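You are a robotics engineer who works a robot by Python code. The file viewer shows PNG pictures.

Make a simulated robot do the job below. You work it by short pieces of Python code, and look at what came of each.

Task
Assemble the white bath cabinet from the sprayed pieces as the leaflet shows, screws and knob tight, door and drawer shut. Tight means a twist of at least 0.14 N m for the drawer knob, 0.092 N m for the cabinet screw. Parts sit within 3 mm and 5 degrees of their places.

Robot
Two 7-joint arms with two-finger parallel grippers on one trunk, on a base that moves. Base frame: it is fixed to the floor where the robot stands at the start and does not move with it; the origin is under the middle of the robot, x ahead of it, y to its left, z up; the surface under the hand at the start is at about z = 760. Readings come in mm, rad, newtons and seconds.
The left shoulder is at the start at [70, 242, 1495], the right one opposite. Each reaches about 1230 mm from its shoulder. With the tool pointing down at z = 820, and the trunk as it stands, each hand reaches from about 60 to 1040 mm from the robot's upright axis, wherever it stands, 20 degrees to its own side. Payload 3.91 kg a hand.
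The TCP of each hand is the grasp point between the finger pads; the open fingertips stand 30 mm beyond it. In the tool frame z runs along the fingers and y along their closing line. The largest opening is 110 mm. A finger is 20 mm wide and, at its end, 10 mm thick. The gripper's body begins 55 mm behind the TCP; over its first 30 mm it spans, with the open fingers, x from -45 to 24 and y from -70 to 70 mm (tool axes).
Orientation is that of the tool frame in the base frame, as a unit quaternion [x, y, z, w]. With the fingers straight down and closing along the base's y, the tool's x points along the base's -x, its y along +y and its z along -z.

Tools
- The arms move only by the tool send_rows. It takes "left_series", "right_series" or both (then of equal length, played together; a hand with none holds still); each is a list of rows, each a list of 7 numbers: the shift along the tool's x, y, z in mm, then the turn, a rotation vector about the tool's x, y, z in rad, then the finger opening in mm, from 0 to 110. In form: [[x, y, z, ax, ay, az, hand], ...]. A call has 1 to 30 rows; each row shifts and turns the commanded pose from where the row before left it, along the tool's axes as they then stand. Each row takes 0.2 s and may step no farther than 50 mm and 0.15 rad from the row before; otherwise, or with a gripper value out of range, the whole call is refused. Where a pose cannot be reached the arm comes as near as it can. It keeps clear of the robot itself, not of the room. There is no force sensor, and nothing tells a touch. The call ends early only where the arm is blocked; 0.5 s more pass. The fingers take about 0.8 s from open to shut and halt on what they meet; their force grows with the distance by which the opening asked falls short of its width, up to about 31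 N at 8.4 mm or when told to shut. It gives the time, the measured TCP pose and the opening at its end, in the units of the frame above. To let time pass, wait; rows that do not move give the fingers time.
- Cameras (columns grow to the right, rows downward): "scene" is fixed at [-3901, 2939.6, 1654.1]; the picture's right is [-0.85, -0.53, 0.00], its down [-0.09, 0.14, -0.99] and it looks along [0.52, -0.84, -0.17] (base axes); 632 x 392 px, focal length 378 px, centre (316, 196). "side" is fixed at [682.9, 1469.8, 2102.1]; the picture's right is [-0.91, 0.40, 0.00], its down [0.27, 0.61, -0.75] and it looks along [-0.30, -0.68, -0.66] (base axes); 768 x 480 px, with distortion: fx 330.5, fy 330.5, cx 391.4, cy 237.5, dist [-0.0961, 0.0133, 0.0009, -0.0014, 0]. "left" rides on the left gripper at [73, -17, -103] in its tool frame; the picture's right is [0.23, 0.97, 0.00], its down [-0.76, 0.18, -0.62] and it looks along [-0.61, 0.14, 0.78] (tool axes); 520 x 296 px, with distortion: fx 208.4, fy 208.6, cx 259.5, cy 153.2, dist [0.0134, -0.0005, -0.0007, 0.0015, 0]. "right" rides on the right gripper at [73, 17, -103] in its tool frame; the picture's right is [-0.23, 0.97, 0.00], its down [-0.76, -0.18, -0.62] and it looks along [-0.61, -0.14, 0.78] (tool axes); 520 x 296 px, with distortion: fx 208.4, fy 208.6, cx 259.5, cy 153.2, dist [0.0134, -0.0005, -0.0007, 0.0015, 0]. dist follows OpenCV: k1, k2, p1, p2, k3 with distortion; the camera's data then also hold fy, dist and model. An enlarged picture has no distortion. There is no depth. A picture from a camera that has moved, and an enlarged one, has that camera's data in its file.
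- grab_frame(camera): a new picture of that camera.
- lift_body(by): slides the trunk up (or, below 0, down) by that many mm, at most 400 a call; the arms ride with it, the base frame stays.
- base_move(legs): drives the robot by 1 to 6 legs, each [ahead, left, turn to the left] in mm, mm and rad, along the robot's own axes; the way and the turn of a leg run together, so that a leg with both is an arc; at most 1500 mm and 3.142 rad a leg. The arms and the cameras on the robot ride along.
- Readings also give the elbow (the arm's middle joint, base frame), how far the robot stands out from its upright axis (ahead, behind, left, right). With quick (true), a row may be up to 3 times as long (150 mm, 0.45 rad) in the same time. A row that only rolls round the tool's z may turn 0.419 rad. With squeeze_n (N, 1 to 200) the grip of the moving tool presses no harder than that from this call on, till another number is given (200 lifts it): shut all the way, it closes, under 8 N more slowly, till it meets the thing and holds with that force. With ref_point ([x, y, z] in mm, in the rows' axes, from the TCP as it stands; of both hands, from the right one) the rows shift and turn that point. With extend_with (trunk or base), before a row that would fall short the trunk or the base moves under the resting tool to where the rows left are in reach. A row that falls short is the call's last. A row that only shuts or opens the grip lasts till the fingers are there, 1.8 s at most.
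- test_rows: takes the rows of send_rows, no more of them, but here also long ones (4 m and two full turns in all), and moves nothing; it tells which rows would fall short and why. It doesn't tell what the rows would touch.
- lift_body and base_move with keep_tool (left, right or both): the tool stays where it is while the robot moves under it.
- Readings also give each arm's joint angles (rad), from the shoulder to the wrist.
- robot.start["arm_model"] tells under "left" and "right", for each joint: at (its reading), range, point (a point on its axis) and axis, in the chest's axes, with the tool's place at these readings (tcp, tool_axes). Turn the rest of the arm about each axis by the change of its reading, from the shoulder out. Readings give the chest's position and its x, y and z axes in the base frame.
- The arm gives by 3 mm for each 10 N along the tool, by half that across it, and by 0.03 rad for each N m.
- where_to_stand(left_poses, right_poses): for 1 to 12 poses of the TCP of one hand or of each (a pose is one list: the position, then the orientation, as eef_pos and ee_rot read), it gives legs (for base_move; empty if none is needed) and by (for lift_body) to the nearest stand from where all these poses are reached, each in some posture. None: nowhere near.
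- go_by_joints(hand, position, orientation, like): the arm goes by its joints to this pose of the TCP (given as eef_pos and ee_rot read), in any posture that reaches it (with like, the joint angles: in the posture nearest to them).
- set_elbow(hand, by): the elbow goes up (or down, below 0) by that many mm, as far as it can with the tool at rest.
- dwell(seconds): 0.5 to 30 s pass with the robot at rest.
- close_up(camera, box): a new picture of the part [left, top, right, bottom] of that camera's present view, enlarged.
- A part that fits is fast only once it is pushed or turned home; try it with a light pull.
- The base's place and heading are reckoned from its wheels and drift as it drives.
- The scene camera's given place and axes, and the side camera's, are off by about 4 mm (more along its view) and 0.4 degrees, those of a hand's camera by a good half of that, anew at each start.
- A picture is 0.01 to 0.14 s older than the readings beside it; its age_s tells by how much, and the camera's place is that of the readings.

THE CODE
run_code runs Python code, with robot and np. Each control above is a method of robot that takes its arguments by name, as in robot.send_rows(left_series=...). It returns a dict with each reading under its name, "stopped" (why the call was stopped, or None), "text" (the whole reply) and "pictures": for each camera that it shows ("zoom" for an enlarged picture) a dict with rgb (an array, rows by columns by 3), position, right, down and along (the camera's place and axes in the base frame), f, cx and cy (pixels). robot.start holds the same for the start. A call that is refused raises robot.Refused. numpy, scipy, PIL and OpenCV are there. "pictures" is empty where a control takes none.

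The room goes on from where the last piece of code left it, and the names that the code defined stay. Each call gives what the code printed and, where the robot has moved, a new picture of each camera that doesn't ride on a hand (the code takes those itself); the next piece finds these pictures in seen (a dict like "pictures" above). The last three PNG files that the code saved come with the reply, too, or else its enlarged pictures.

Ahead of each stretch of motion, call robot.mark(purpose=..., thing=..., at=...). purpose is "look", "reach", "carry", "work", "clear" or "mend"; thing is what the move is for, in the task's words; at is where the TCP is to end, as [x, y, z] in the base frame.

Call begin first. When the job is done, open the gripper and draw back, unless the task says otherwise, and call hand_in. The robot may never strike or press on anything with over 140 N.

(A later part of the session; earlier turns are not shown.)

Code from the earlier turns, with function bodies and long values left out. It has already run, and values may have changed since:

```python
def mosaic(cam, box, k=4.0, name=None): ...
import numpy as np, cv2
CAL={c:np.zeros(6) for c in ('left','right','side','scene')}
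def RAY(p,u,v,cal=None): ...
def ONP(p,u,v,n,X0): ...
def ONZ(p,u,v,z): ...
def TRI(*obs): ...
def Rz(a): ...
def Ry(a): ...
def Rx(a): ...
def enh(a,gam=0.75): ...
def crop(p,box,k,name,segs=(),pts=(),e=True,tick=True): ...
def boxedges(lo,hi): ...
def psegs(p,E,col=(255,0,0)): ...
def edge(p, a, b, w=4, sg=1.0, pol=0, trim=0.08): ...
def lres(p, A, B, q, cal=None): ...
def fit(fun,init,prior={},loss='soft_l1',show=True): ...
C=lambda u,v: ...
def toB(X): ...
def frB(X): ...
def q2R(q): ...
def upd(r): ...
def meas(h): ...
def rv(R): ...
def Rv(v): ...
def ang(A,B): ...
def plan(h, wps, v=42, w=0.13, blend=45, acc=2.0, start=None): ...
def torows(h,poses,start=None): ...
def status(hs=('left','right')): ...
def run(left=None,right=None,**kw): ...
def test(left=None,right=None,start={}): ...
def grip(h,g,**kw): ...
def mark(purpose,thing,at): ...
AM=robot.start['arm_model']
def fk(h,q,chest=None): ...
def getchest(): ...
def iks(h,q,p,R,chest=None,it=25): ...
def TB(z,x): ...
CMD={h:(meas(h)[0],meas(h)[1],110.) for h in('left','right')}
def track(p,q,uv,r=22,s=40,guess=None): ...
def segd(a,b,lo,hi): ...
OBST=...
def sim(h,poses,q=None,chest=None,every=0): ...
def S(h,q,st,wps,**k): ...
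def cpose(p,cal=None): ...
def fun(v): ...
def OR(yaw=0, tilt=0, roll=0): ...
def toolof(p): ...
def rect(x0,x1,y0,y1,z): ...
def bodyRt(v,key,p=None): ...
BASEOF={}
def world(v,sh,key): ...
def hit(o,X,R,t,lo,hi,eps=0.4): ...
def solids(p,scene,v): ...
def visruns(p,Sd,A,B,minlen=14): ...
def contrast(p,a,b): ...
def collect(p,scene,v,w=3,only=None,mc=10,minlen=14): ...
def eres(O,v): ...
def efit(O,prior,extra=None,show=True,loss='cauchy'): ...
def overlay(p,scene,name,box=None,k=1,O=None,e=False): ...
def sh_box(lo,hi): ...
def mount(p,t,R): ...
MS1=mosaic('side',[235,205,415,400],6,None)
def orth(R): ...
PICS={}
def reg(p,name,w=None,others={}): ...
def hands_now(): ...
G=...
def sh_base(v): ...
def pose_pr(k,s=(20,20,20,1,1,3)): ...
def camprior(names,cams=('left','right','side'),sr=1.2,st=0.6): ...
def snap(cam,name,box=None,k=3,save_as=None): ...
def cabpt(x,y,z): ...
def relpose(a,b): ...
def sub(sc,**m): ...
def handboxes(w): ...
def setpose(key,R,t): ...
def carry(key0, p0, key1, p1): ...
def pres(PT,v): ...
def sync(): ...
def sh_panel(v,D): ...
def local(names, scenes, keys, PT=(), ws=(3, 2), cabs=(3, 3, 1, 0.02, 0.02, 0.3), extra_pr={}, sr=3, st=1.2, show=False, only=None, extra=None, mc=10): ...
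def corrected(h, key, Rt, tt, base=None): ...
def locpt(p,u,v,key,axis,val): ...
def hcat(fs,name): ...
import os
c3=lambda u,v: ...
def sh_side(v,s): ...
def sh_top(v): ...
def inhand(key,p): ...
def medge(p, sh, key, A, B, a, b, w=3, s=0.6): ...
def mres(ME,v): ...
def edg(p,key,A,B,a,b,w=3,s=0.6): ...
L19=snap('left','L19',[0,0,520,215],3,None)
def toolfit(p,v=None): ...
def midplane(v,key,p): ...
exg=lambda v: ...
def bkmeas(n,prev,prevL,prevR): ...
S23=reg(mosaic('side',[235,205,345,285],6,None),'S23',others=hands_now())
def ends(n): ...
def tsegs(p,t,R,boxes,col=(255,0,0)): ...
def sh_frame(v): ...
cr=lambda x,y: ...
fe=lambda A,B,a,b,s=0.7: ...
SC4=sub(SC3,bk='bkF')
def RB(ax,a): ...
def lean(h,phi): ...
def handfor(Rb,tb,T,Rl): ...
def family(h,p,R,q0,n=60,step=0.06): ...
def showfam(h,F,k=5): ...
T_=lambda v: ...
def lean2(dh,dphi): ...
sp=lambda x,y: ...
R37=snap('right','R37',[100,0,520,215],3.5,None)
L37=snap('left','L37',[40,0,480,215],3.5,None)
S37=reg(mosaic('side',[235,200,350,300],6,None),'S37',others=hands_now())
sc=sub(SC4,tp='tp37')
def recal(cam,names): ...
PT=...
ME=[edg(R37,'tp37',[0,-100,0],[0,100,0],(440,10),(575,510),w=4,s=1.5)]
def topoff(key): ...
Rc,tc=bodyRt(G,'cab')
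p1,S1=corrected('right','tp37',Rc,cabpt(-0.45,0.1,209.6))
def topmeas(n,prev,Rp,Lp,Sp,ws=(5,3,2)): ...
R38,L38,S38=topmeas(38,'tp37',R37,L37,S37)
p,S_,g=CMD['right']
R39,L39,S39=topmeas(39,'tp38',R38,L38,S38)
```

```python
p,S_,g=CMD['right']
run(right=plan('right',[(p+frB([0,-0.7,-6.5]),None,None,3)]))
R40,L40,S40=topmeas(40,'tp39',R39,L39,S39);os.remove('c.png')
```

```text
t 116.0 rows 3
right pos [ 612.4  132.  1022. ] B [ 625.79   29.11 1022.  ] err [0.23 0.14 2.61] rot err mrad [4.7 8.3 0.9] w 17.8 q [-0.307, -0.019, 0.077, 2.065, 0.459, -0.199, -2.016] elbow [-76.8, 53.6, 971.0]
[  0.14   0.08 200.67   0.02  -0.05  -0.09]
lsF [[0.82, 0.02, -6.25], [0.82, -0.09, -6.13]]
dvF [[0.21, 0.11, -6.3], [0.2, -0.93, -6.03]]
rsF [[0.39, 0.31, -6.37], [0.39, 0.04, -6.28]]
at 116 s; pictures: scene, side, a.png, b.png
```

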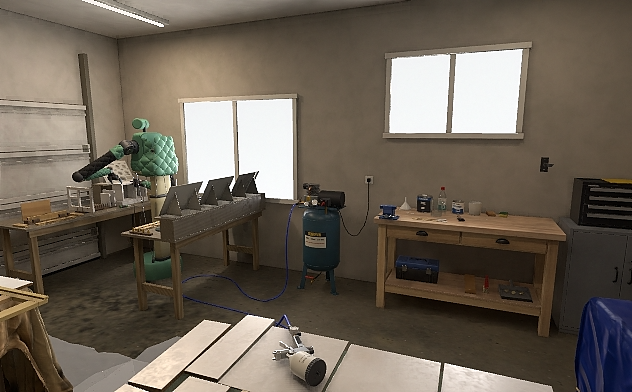

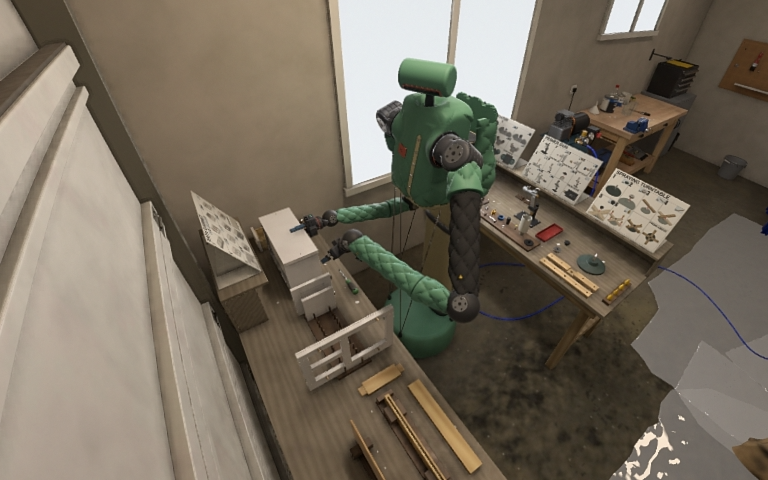

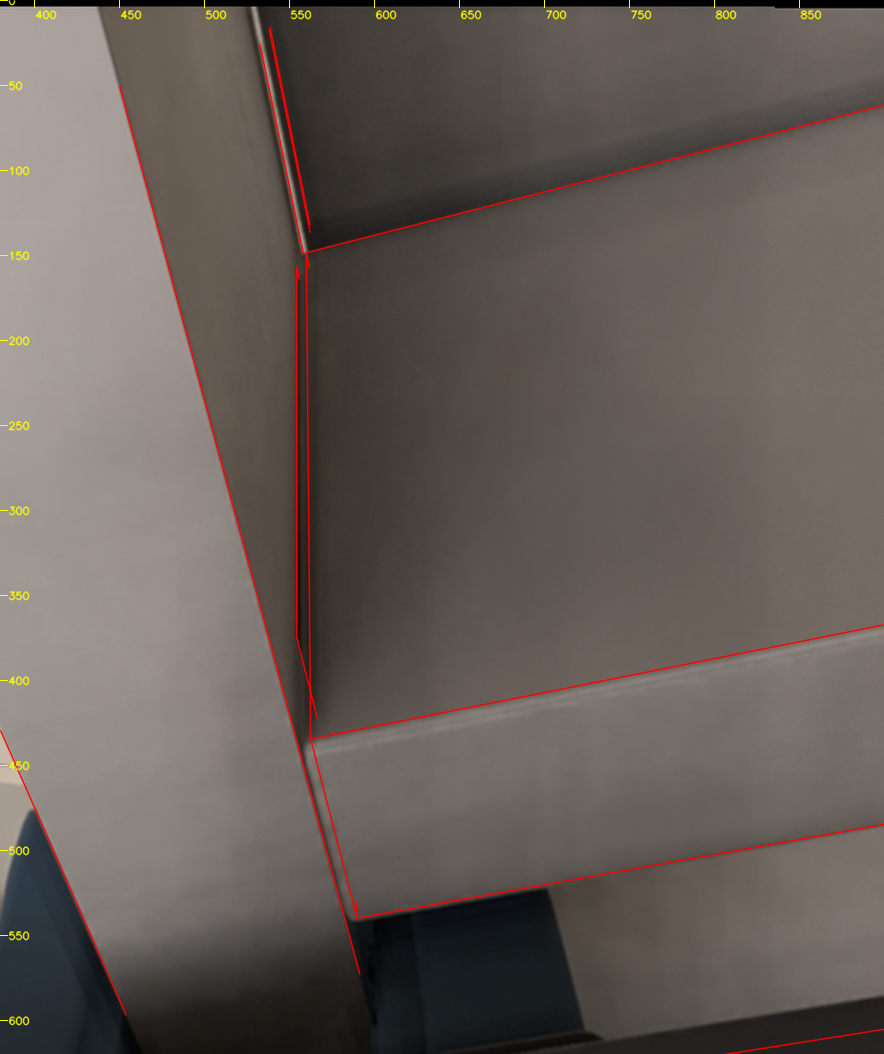

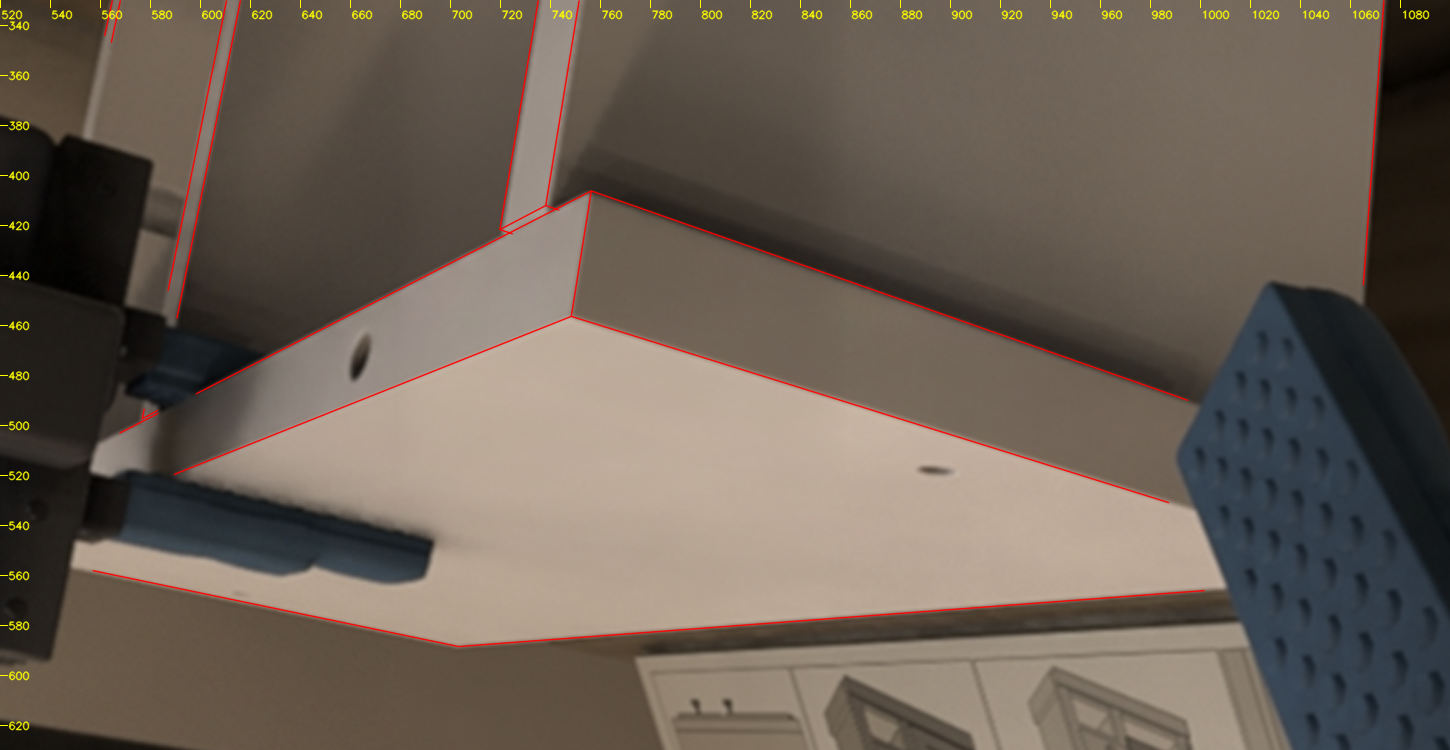

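```python
BASEOF['tpF']='cab';G['tpF']=G['tp40'].copy();SC5=sub(SC4,tp='tpF')
L40z=mosaic('left',[130,45,216,100],6,None);L40z['dp']=L40['dp']
hcat([crop(L40z,[180,90,340,290],4,None),crop(L19,[425,315,505,455],5.7,None)],'a.png')
hcat([crop(MS1,[360,70,480,200],6,None),crop(S23,[400,120,470,190],8,None)],'b.png')
```

```text
at 116 s; pictures: a.png, b.png
```

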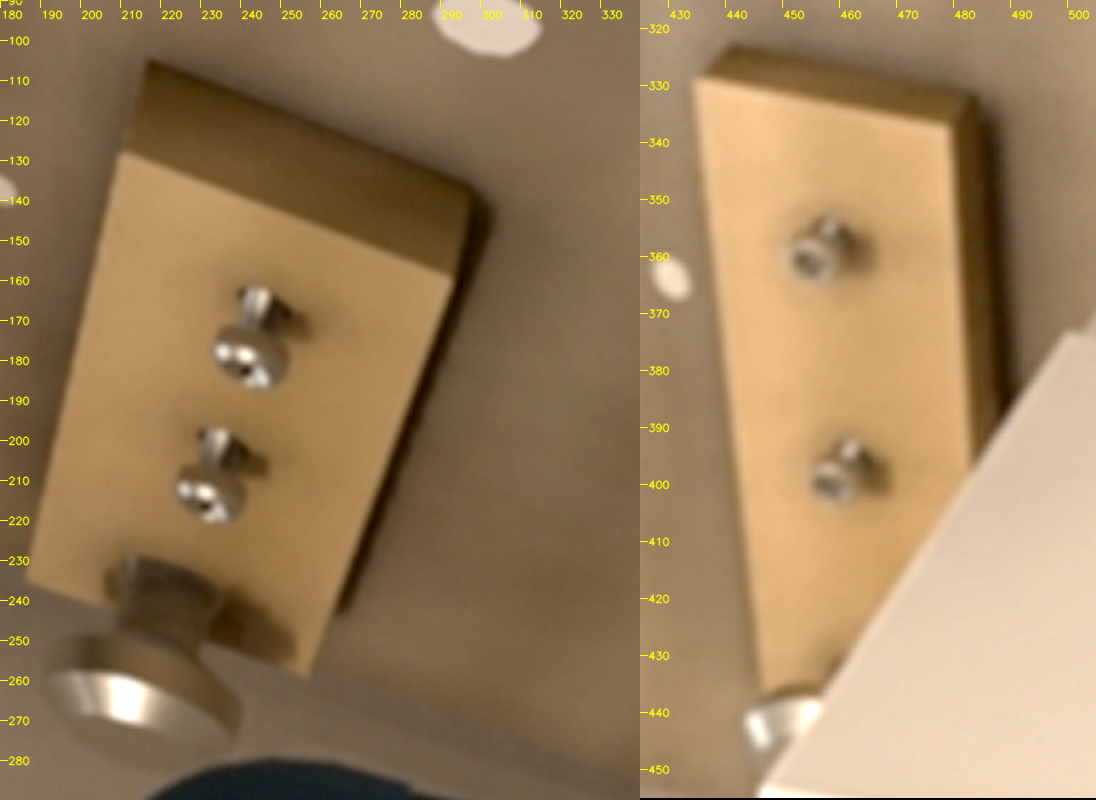

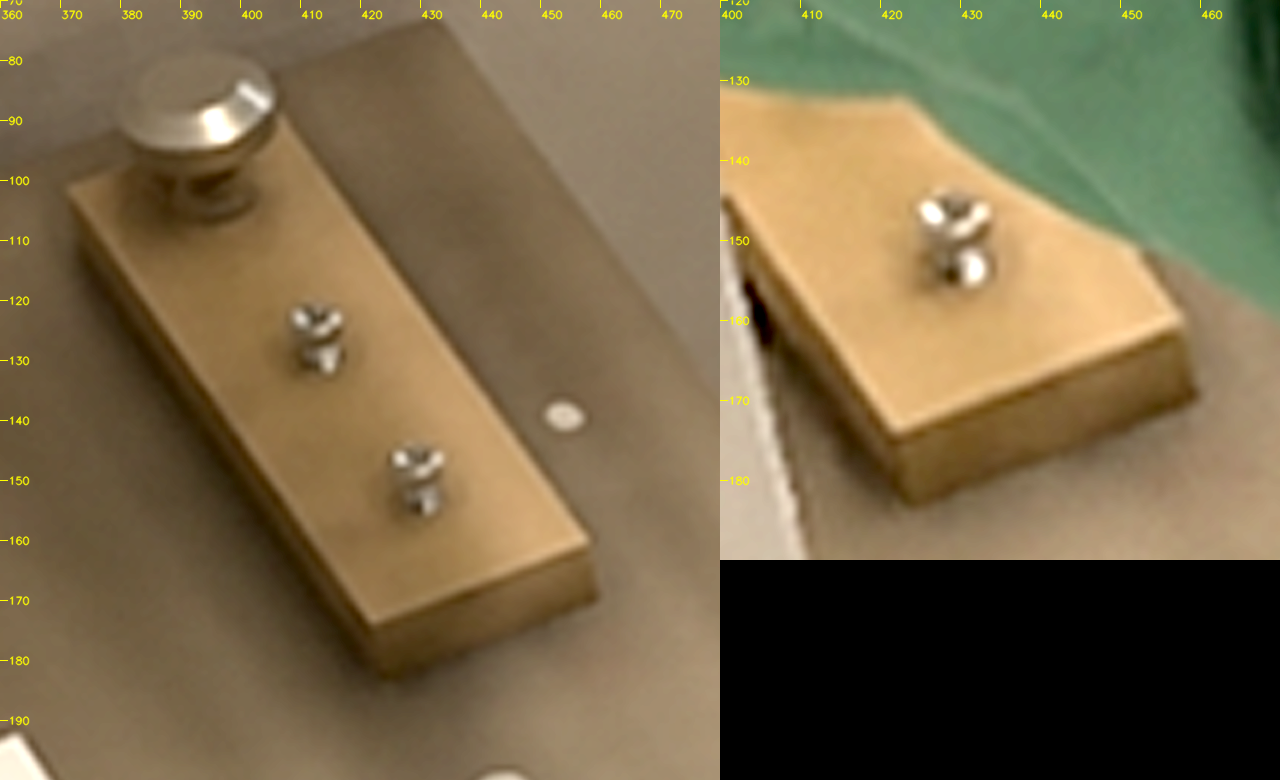

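```python
def T3(nm,*o):
    X,r=TRI(*o);print(nm,toB(X),r);return X
s1h=T3('screw1 head',(L40z,240.5,181.5),(L19,455,360.5),(MS1,429.5,146))
s2h=T3('screw2 head',(L40z,230.5,215.5),(L19,458.5,399.5),(MS1,412.5,123))
T3('block near-front',(L40z,209.5,127.5),(L19,434.5,328.5),(MS1,458,160.5))
T3('block near-back',(L40z,293,159.5),(L19,479.5,337),(MS1,422,174))
T3('block far-back',(L40z,256,259.5),(MS1,371,101))
kn=T3('knob top',(L40z,214,274),(MS1,392,84.5))
print('shank foot',toB(ONZ(L40z,245.5,165,775.5)),toB(ONZ(L19,458.5,355.5,775.5)))
for a,b in[((232,178),(251,183)),((240,164),(250.5,167))]: print(np.linalg.norm(ONZ(L40z,*a,785)-ONZ(L40z,*b,785)))
print('knob dia',np.linalg.norm(ONZ(L40z,192,260,790)-ONZ(L40z,240,270,790)))
```

```text
screw1 head [ 502.3  -241.32  782.74] [0.89, 0.88, 0.38]
screw2 head [ 502.58 -286.21  782.61] [1.01, 0.6, 0.62]
block near-front [ 482.7  -217.    772.59] [1.0, 0.23, 0.81]
block near-back [ 522.43 -216.27  772.89] [0.75, 0.57, 0.22]
block far-back [ 522.77 -357.74  772.58] [0.65, 0.65]
knob top [ 501.89 -339.57  797.64] [0.17, 0.17]
shank foot [ 501.79 -237.02  775.5 ] [ 503.61 -239.13  775.5 ]
9.28875529869933
4.98926855964539
knob dia 27.27974940649279
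at 116 s; pictures: none, as the robot has not moved
```

```python
SS=OR(0,18)
def tcp_for_head(X,S=SS): return X-S@np.array([2.5,0,24.8])
h1=frB([502.3,-241.3,781.2]);h2=frB([502.6,-286.2,781.2])
p,S_,g=CMD['right']
st=(p+[0,0,2],S_,40.)
pr=plan('right',[(p+frB([-88,0,2]),None,None,30),(frB([505,-200,930]),SS,32),(tcp_for_head(h1)+[0,0,32],SS,30,28)],v=40,w=0.13,blend=[22,60,0],start=st)
print(len(pr));q=sim('right',pr,every=2)
HP2=np.array([[x,y,z] for x in(-45,24) for y in(-56,56) for z in(-103,-55)]+[[x,y,30] for x in(-10,10) for y in(-32,32)]+[[95,17,-110],[0,0,-190]])
print([int(toB(a[0]+HP2@a[1].T)[:,0].max()) for a in pr])
for yy in(180,-180):
    hole=cabpt(80,yy,218.5)
    q1,s=S('right',q,pr[-1],[(frB([505,-235,1090]),None,None),(tcp_for_head(hole+[0,0,45]),None,None),(tcp_for_head(hole+[0,0,8]),None,None)],every=3)
    q1,s=S('right',q1,s,[(tcp_for_head(hole+[0,0,45]),None,None),(frB([505,-270,1090]),None,None),(tcp_for_head(h2),None,None)],every=3)
```

```text
22
   0 [-0.31 -0.03  0.07  2.07  0.45 -0.2  -2.02] elbowB [-70.  70. 961.] 0.1
   2 [-0.42 -0.02  0.06  2.15  0.46 -0.16 -2.02] elbowB [-128.   62.  979.] 0.0
   4 [-0.45 -0.17  0.17  2.2   0.46 -0.3  -1.97] elbowB [-139.  141.  990.] 0.0
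   6 [-0.38 -0.36  0.33  2.23  0.39 -0.51 -1.88] elbowB [ -96.  233. 1000.] 0.0
   8 [-0.34 -0.35  0.36  2.24  0.16 -0.69 -1.49] elbowB [-76. 226. 991.] 0.0
   10 [-0.25 -0.38  0.46  2.24  0.08 -0.91 -1.33] elbowB [-33. 241. 987.] 0.0
   12 [-0.15 -0.39  0.57  2.23  0.02 -1.14 -1.2 ] elbowB [ 19. 244. 981.] 0.0
   14 [-0.04 -0.37  0.67  2.19 -0.02 -1.37 -1.08] elbowB [ 71. 231. 975.] 0.0
   16 [ 0.06 -0.33  0.76  2.13 -0.04 -1.58 -0.97] elbowB [121. 207. 971.] 0.0
   18 [ 0.12 -0.28  0.85  2.01 -0.03 -1.66 -0.9 ] elbowB [147. 176. 966.] 0.0
   20 [ 0.11 -0.25  0.89  1.91  0.01 -1.59 -0.92] elbowB [141. 159. 962.] 0.0
right end q [ 0.11 -0.24  0.89  1.89  0.01 -1.57 -0.92] elbowB [140. 157. 961.] worst 0.1 margin {2: 0.01} near {}
[646, 619, 589, 568, 567, 567, 566, 565, 563, 561, 558, 555, 551, 547, 542, 537, 532, 530, 527, 525, 523, 522]
   0 [ 0.11 -0.24  0.89  1.9   0.01 -1.59 -0.92] elbowB [142. 156. 961.] 0.1
   3 [ 0.16 -0.22  0.86  2.07 -0.03 -1.81 -0.89] elbowB [172. 145. 965.] 0.0
   6 [ 0.23 -0.18  0.79  2.22 -0.08 -1.98 -0.85] elbowB [209. 126. 971.] 18.7
   9 [ 0.14 -0.18  0.5   2.27 -0.08 -1.98 -0.56] elbowB [167. 135. 962.] 17.8
   12 [ 0.12 -0.18  0.23  2.24 -0.14 -1.98 -0.32] elbowB [159. 144. 962.] 10.7
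   15 [ 0.17 -0.4   0.13  2.16 -0.4  -1.93 -0.35] elbowB [ 184.  261. 1002.] 0.0
   18 [ 0.16 -0.4  -0.03  2.03 -0.42 -1.85 -0.16] elbowB [ 178.  266. 1002.] 0.0
right end q [ 0.15 -0.4  -0.03  2.02 -0.41 -1.83 -0.15] elbowB [ 173.  265. 1001.] worst 23.2 margin {2: 0.0, 6: 0.03} near {}
   0 [ 0.16 -0.4  -0.03  2.03 -0.42 -1.85 -0.16] elbowB [ 178.  266. 1002.] 0.0
   3 [ 0.17 -0.32  0.09  2.16 -0.33 -1.96 -0.27] elbowB [184. 223. 987.] 0.0
   6 [ 0.18 -0.28  0.32  2.24 -0.24 -2.   -0.47] elbowB [187. 194. 979.] 0.0
   9 [ 0.32 -0.35  0.7   2.25 -0.3  -2.01 -0.86] elbowB [ 252.  218. 1007.] 0.0
   12 [ 0.53 -0.3   1.05  2.19 -0.37 -2.01 -1.21] elbowB [ 341.  184. 1043.] 0.0
   15 [ 0.45 -0.31  1.16  2.04 -0.26 -1.81 -1.23] elbowB [ 303.  185. 1021.] 0.0
   18 [ 0.38 -0.31  1.22  1.85 -0.17 -1.58 -1.24] elbowB [ 269.  186. 1005.] 0.0
right end q [ 0.37 -0.3   1.24  1.78 -0.15 -1.51 -1.24] elbowB [ 261.  181. 1000.] worst 0.0 margin {2: 0.0, 6: 0.0} near {'wall': 58}
   0 [ 0.11 -0.24  0.89  1.9   0.01 -1.59 -0.92] elbowB [142. 156. 961.] 0.1
   3 [ 0.16 -0.22  0.86  2.07 -0.03 -1.81 -0.89] elbowB [171. 146. 965.] 0.0
   6 [ 0.25 -0.18  0.81  2.2  -0.09 -1.97 -0.86] elbowB [217. 127. 974.] 18.3
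   9 [ 0.48 -0.31  0.79  2.09 -0.36 -1.96 -0.93] elbowB [ 326.  192. 1036.] 0.1
   12 [ 0.49 -0.34  0.76  1.97 -0.38 -1.85 -0.87] elbowB [ 329.  208. 1043.] 0.1
right end q [ 0.49 -0.34  0.76  1.97 -0.38 -1.85 -0.87] elbowB [ 329.  208. 1043.] worst 21.4 margin {2: 0.07, 6: 0.03} near {}
   0 [ 0.5  -0.33  0.76  1.98 -0.39 -1.87 -0.87] elbowB [ 333.  207. 1045.] 0.1
   3 [ 0.47 -0.26  0.84  2.11 -0.32 -2.   -0.98] elbowB [ 321.  169. 1026.] 0.0
   6 [ 0.51 -0.28  1.11  2.14 -0.32 -1.95 -1.23] elbowB [ 332.  174. 1034.] 0.0
   9 [ 0.43 -0.32  1.19  1.98 -0.23 -1.72 -1.24] elbowB [ 291.  189. 1016.] 0.0
   12 [ 0.37 -0.31  1.24  1.8  -0.16 -1.53 -1.25] elbowB [ 265.  184. 1002.] 0.0
right end q [ 0.37 -0.3   1.24  1.78 -0.15 -1.51 -1.25] elbowB [ 263.  182. 1001.] worst 0.1 margin {2: 0.07, 6: 0.01} near {'wall': 58}
at 116 s; pictures: none, as the robot has not moved
```

```python
import inspect
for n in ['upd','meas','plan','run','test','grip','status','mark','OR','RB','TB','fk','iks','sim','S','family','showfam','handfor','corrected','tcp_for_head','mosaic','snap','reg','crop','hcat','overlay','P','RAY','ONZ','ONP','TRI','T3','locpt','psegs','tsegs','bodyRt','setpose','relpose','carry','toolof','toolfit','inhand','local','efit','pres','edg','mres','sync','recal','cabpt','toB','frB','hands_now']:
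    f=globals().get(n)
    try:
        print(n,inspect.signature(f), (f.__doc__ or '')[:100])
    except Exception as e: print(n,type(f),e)
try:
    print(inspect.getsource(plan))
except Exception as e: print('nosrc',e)
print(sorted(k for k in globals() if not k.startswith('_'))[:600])
status()
```

```text
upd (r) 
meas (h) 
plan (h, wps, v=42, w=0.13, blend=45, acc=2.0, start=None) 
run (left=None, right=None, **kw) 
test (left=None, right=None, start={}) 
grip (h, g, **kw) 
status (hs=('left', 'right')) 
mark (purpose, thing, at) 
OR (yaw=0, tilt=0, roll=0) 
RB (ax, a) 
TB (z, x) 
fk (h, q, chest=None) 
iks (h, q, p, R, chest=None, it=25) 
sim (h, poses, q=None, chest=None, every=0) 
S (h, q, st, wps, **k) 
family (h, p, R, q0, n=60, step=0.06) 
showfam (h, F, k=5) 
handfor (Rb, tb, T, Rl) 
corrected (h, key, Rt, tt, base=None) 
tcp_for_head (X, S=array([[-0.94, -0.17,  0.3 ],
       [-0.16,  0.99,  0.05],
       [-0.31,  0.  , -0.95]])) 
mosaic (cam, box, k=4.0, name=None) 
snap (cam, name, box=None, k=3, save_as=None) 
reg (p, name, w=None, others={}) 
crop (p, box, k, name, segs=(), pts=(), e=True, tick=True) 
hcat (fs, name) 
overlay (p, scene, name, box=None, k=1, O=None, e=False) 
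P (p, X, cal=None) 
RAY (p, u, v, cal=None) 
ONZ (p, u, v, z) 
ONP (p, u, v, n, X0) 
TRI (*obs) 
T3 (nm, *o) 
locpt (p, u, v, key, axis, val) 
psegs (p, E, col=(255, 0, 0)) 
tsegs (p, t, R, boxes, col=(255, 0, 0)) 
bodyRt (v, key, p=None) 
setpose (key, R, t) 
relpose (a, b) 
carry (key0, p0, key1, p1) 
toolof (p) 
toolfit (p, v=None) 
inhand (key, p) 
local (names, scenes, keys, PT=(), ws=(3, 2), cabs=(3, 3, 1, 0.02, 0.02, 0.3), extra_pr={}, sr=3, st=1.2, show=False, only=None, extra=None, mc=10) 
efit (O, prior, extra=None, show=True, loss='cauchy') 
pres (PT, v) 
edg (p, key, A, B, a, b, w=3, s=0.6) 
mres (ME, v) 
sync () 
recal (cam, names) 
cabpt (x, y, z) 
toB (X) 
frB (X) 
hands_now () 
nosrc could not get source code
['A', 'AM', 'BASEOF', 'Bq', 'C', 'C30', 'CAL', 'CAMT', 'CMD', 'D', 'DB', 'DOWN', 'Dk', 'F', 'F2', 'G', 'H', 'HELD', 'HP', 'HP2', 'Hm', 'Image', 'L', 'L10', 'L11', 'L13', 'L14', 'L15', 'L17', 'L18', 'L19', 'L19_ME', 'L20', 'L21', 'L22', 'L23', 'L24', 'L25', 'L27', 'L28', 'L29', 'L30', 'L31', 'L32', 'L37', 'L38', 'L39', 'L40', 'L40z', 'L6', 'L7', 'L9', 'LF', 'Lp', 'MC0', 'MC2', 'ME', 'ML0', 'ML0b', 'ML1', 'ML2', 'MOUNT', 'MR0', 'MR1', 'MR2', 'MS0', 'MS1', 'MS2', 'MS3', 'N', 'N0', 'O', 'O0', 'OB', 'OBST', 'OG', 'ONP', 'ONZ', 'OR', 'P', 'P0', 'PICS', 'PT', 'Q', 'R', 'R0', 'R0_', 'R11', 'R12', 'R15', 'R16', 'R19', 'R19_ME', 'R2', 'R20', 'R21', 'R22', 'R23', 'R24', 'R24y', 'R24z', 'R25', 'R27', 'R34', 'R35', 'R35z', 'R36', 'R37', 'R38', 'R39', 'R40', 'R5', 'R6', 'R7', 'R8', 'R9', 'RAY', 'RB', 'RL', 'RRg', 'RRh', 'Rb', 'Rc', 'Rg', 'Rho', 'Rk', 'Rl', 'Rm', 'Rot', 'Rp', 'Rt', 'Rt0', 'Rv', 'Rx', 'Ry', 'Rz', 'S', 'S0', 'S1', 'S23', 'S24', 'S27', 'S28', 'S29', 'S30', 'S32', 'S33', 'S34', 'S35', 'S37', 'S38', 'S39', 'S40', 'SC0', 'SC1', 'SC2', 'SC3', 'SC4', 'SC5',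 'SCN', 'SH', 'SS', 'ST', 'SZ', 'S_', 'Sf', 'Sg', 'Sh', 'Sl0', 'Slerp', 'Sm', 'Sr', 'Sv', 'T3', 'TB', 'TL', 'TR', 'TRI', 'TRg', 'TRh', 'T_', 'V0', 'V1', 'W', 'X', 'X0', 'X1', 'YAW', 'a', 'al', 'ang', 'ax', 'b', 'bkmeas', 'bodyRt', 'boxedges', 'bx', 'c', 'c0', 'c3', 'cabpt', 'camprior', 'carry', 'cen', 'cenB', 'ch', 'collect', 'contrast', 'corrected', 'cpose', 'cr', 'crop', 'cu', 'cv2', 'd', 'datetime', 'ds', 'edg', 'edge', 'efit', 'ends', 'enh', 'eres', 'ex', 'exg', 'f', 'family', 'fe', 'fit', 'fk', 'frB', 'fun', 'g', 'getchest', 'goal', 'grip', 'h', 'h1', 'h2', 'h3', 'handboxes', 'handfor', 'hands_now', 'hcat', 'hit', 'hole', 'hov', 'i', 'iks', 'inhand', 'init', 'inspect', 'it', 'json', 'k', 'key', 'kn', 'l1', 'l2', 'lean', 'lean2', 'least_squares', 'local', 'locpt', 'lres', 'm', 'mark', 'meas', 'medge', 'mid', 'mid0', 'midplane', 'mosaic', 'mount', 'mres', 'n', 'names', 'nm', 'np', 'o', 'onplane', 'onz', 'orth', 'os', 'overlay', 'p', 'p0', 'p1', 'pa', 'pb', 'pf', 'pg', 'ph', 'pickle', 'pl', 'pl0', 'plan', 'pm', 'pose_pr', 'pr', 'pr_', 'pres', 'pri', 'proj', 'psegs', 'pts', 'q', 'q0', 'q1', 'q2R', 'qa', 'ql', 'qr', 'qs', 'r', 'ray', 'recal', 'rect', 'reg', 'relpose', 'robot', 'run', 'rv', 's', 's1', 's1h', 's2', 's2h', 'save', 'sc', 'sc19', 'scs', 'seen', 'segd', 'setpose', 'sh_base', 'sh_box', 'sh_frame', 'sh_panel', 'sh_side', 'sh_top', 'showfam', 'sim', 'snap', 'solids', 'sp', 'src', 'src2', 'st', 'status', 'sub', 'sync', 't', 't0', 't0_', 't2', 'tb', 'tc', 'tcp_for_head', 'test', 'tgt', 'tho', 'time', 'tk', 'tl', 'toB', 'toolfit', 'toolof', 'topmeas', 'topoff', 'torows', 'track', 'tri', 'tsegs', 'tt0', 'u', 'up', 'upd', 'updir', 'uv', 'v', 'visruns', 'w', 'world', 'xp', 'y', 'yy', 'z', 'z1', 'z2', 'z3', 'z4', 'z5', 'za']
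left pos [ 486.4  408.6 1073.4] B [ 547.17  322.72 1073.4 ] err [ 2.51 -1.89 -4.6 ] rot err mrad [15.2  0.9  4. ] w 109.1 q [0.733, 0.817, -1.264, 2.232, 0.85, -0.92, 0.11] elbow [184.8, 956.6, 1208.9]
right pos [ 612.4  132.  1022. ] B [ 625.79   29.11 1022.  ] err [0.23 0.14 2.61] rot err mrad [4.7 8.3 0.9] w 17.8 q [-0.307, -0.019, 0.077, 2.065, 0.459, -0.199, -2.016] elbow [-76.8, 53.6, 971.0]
at 116 s; pictures: none, as the robot has not moved
```

```python
import dis
np.set_printoptions(precision=2,suppress=True,linewidth=160)
print(OR(0,0),OR(30,0),OR(0,30),OR(0,0,30),sep='\n')
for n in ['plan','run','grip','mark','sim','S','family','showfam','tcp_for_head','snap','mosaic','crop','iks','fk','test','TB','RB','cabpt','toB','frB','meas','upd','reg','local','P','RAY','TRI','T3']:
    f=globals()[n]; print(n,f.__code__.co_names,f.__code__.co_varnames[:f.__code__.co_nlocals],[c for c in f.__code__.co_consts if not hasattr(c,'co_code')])
print(AM)
print(OBST)
print(CMD)
print(list(G.keys()))
```

```text
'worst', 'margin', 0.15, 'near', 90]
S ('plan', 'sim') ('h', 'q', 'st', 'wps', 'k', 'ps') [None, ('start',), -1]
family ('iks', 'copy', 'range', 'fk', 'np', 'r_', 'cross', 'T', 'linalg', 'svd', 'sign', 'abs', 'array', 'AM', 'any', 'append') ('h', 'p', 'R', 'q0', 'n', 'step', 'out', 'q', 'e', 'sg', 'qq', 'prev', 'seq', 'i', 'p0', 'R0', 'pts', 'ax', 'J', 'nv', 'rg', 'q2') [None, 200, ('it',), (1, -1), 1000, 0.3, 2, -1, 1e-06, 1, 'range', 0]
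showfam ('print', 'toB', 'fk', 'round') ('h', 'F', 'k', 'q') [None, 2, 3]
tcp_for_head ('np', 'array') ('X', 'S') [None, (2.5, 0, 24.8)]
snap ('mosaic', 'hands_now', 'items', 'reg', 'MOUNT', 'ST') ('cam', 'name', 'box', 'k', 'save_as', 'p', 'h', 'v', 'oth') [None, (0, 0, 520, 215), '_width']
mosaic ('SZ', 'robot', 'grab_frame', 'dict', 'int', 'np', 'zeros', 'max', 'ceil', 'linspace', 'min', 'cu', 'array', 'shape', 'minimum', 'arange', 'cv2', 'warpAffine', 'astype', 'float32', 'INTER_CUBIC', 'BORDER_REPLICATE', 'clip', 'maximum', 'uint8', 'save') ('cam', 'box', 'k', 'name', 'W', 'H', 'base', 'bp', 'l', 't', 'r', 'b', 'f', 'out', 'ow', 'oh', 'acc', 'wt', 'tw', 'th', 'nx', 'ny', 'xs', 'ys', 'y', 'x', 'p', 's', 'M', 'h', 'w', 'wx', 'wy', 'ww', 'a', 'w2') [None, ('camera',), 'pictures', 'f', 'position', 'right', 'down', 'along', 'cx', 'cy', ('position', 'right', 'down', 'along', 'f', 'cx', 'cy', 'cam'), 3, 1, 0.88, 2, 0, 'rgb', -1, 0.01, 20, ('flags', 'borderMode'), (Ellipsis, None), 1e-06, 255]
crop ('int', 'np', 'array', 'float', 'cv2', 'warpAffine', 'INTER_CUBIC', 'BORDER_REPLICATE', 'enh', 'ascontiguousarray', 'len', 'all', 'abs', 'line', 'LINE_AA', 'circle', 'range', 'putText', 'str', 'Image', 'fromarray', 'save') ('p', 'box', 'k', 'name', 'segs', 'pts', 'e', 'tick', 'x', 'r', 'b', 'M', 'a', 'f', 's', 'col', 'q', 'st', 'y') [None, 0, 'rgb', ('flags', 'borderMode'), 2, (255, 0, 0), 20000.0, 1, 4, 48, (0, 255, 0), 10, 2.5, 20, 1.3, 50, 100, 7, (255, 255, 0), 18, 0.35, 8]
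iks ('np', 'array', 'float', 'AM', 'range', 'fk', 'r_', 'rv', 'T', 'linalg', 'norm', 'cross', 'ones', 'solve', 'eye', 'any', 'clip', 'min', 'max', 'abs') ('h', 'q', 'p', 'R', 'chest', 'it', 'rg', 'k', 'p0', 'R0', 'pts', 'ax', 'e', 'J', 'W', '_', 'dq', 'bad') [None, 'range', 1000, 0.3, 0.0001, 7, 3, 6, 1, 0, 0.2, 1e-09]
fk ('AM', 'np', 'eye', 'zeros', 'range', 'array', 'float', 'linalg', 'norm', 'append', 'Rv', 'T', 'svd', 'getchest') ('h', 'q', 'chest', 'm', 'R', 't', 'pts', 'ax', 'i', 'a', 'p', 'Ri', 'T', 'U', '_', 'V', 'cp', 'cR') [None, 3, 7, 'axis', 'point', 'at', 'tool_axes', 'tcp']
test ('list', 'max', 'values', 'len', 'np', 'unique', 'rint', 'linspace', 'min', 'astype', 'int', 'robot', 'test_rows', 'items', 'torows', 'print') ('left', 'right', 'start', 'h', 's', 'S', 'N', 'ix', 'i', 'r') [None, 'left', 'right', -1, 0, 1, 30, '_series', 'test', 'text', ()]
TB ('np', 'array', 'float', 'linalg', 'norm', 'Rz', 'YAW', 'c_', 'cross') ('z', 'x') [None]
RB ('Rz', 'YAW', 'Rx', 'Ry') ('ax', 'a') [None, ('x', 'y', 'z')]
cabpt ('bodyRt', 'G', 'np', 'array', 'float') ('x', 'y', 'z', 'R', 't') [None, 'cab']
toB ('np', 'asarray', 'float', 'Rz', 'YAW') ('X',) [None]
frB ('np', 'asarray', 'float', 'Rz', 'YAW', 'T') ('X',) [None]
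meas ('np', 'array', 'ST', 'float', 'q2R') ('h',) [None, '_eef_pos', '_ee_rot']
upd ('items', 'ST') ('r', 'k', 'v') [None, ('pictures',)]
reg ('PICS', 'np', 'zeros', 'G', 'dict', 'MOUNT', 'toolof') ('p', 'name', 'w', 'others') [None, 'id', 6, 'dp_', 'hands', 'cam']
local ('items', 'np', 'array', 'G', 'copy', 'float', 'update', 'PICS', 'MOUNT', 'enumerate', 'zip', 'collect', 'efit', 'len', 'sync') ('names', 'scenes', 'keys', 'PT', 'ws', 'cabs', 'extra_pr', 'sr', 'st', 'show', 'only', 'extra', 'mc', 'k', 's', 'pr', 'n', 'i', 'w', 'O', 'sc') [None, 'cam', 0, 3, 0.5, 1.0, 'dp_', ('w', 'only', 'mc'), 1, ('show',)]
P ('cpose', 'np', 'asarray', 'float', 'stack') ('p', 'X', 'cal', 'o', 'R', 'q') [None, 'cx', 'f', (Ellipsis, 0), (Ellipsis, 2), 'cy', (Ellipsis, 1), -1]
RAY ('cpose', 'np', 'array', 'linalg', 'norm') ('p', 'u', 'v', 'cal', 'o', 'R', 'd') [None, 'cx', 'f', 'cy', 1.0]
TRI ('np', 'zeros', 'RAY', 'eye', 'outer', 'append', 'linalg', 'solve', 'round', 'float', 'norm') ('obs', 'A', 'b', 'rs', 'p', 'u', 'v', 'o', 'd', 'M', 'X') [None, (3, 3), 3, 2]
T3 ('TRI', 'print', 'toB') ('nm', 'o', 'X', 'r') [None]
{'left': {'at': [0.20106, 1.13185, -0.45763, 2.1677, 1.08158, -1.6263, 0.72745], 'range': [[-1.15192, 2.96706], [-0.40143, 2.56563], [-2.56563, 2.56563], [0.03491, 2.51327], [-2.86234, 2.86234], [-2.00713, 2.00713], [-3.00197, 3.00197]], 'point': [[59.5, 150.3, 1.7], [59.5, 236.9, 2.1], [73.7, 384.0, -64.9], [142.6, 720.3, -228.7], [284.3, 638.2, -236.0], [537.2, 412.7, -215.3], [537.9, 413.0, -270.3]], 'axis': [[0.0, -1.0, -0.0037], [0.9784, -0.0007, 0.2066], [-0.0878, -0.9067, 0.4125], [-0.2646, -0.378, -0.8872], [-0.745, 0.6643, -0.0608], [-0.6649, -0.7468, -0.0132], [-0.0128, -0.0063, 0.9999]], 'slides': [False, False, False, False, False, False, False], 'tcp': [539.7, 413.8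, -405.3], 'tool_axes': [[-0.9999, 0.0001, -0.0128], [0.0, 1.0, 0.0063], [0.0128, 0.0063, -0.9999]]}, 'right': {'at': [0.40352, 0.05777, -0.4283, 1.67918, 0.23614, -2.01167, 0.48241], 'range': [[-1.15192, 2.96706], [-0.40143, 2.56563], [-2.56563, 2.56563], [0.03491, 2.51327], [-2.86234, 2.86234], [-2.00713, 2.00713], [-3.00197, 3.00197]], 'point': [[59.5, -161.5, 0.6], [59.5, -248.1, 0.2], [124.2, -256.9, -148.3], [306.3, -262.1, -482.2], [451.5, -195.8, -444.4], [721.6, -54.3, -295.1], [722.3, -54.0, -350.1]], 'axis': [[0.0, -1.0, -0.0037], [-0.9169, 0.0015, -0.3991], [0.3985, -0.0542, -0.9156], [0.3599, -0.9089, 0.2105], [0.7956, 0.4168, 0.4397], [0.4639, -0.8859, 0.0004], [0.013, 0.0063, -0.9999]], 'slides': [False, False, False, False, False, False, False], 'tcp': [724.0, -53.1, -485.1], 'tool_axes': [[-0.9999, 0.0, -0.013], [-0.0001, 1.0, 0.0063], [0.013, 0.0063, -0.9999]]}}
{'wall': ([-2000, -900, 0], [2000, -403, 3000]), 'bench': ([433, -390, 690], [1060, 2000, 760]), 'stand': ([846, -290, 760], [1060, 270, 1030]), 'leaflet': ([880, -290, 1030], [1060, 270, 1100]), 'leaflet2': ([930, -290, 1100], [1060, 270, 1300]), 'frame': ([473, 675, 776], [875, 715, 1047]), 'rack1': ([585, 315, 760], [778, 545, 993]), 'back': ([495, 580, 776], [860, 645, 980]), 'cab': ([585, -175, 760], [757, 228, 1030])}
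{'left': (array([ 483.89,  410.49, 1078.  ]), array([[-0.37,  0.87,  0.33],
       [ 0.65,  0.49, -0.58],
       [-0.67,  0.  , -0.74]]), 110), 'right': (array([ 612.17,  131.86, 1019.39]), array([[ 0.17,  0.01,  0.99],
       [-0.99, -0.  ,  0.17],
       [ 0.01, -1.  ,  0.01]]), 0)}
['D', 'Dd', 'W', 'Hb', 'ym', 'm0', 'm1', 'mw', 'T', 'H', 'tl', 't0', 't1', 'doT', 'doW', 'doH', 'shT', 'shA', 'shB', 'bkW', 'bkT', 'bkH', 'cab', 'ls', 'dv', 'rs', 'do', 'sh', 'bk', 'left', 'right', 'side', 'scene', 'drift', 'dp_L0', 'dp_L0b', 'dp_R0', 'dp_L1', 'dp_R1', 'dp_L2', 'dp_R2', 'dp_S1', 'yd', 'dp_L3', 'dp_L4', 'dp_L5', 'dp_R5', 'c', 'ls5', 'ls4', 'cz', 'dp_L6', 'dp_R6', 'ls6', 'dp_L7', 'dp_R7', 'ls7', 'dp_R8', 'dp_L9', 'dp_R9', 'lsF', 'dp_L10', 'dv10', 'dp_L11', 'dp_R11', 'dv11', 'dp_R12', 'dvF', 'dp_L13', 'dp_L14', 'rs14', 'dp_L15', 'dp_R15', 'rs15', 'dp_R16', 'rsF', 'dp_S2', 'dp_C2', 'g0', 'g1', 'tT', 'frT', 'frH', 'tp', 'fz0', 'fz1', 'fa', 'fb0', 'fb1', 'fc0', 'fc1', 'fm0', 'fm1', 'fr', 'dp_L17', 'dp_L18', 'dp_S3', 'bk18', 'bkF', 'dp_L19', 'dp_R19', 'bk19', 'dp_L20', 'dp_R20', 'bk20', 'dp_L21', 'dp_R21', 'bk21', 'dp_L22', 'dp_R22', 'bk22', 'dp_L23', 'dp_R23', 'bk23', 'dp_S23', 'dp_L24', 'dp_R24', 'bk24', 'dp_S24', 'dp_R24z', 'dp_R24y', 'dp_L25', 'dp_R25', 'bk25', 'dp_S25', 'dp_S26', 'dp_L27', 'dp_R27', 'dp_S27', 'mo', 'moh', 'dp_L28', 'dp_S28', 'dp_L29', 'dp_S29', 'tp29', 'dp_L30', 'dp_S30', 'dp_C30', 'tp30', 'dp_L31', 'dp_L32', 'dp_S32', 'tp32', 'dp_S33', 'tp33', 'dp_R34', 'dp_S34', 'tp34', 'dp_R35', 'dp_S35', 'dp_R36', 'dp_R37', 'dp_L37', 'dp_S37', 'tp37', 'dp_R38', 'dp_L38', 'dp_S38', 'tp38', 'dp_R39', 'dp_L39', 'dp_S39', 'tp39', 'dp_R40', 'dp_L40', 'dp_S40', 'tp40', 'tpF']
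at 116 s; pictures: none, as the robot has not moved
```

```python
from PIL import Image
def sv(rgb,name,k=1):
    im=Image.fromarray(rgb)
    if k!=1: im=im.resize((int(im.width*k),int(im.height*k)),Image.LANCZOS)
    im.save(name)
r=robot.grab_frame(camera='side'); sv(r['pictures']['side']['rgb'],'a.png',1.5)
r=robot.grab_frame(camera='left'); sv(r['pictures']['left']['rgb'],'b.png',2)
r=robot.grab_frame(camera='right'); sv(r['pictures']['right']['rgb'],'c.png',2)
print(r['text'])
```

```text
taken
at 116 s; pictures: a.png, b.png, c.png
```

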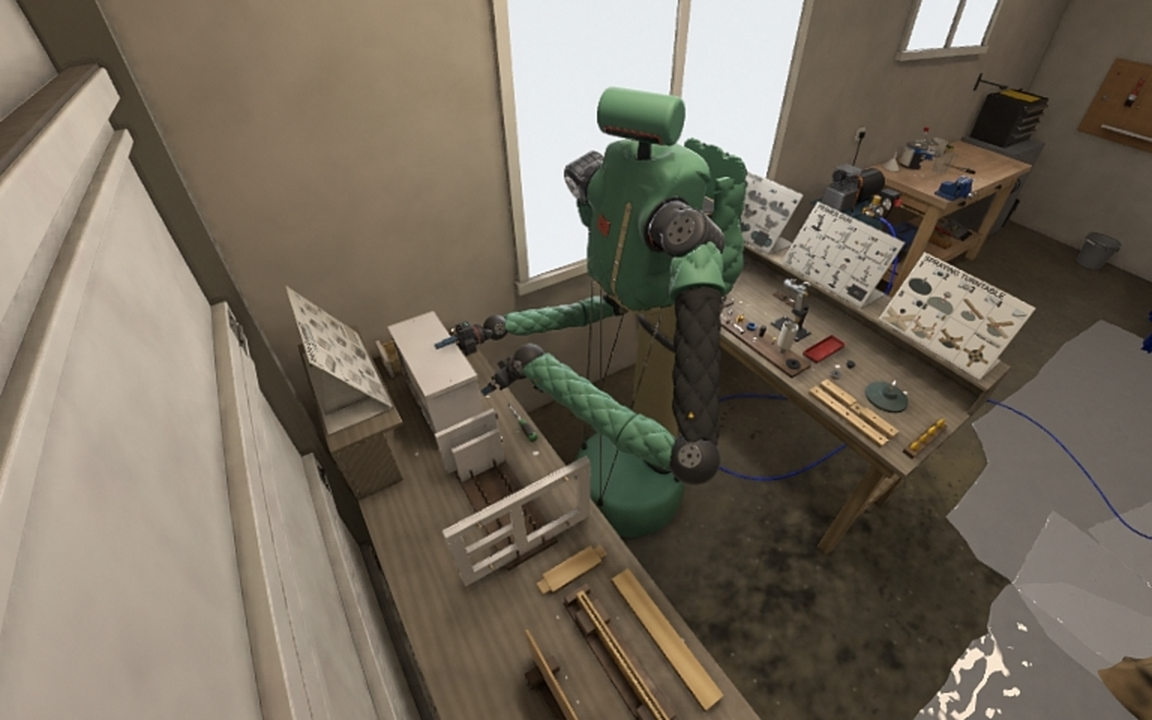

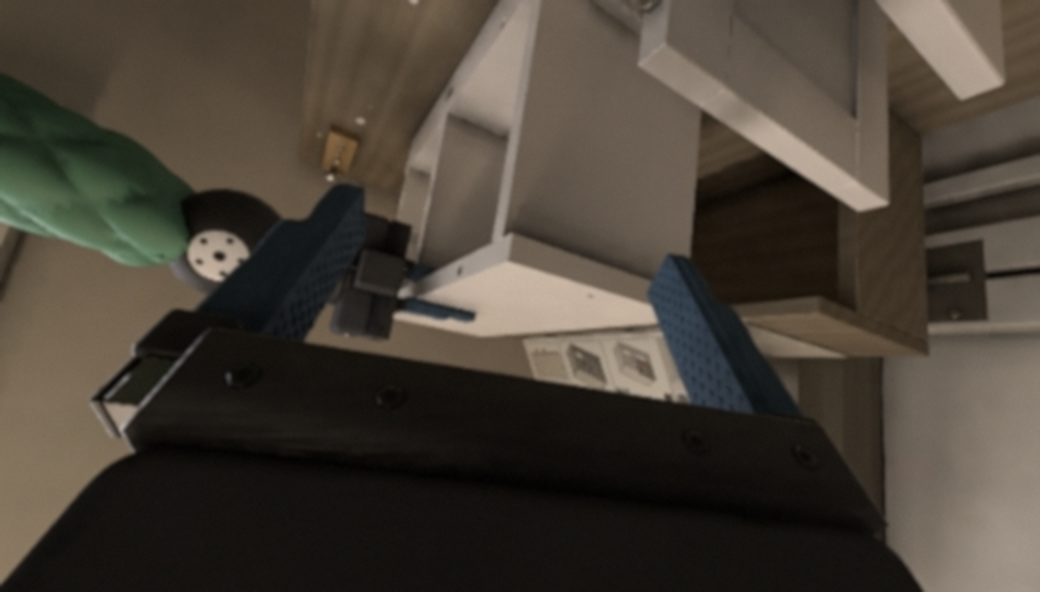

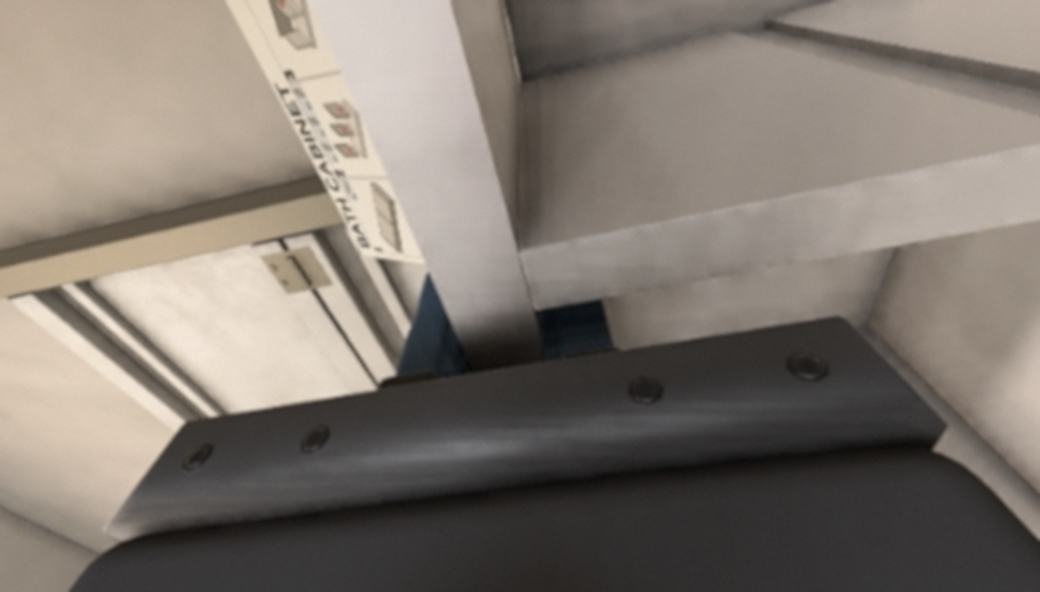

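```python
print(OR(0,0),OR(30,0),OR(0,30),OR(0,0,30),sep='\n')
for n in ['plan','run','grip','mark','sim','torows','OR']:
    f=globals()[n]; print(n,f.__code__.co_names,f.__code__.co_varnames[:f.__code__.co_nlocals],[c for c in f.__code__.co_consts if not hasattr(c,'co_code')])
import os
print(sorted(os.listdir('.')))
print(list(PICS.keys()))
print(SC5)
```

```text
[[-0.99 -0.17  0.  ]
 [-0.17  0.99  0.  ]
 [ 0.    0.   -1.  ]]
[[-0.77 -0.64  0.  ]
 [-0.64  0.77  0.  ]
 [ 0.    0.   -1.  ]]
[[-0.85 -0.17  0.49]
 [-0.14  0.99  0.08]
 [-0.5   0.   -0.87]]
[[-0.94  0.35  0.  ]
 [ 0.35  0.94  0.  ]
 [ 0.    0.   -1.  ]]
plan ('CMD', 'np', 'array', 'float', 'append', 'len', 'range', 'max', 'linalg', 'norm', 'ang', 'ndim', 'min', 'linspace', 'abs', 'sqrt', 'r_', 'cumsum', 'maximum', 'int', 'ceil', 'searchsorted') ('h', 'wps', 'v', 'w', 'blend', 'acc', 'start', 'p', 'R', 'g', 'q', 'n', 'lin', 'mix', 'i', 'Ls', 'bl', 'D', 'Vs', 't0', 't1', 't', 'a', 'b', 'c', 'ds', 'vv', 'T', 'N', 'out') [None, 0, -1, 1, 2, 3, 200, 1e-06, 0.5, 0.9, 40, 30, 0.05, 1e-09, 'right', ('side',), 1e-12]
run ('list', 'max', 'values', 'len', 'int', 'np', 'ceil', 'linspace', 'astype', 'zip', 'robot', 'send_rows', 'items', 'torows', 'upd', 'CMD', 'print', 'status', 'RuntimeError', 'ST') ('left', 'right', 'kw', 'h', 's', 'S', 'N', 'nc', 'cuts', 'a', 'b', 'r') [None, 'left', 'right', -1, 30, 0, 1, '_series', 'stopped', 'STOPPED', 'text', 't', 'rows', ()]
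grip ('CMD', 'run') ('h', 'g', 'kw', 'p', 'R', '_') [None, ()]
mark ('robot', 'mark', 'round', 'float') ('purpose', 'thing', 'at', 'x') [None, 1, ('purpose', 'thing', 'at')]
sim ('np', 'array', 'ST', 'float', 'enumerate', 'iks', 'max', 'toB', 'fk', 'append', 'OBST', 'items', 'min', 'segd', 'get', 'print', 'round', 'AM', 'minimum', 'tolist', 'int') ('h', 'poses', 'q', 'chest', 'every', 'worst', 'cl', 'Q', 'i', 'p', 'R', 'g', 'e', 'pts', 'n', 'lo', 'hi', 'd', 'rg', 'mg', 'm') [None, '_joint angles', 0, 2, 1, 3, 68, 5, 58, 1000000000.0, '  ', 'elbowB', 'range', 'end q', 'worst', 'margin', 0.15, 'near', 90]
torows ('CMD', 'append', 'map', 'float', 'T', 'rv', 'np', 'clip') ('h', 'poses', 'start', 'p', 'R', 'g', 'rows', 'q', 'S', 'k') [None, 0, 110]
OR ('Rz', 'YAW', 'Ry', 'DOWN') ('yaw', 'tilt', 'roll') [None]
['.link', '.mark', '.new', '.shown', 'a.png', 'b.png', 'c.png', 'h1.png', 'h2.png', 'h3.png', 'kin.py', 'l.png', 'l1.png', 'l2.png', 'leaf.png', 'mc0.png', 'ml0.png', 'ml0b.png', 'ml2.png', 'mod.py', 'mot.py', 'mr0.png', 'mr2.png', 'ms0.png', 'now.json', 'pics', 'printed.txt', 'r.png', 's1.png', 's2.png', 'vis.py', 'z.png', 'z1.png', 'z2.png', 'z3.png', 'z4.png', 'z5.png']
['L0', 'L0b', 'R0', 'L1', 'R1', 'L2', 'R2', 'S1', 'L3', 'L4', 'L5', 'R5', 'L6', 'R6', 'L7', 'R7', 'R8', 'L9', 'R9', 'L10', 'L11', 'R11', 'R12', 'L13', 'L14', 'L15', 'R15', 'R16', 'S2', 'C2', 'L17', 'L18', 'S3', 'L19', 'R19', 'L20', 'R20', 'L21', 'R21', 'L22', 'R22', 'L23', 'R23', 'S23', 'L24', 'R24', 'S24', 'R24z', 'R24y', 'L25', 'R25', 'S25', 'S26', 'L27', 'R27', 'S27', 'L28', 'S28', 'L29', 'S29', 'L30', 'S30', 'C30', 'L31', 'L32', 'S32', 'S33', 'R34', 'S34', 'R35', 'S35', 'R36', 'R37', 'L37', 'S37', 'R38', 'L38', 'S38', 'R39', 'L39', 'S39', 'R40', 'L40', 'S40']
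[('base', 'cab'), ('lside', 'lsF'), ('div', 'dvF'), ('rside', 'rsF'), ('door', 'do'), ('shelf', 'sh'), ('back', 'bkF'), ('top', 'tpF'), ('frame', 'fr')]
at 116 s; pictures: none, as the robot has not moved
```

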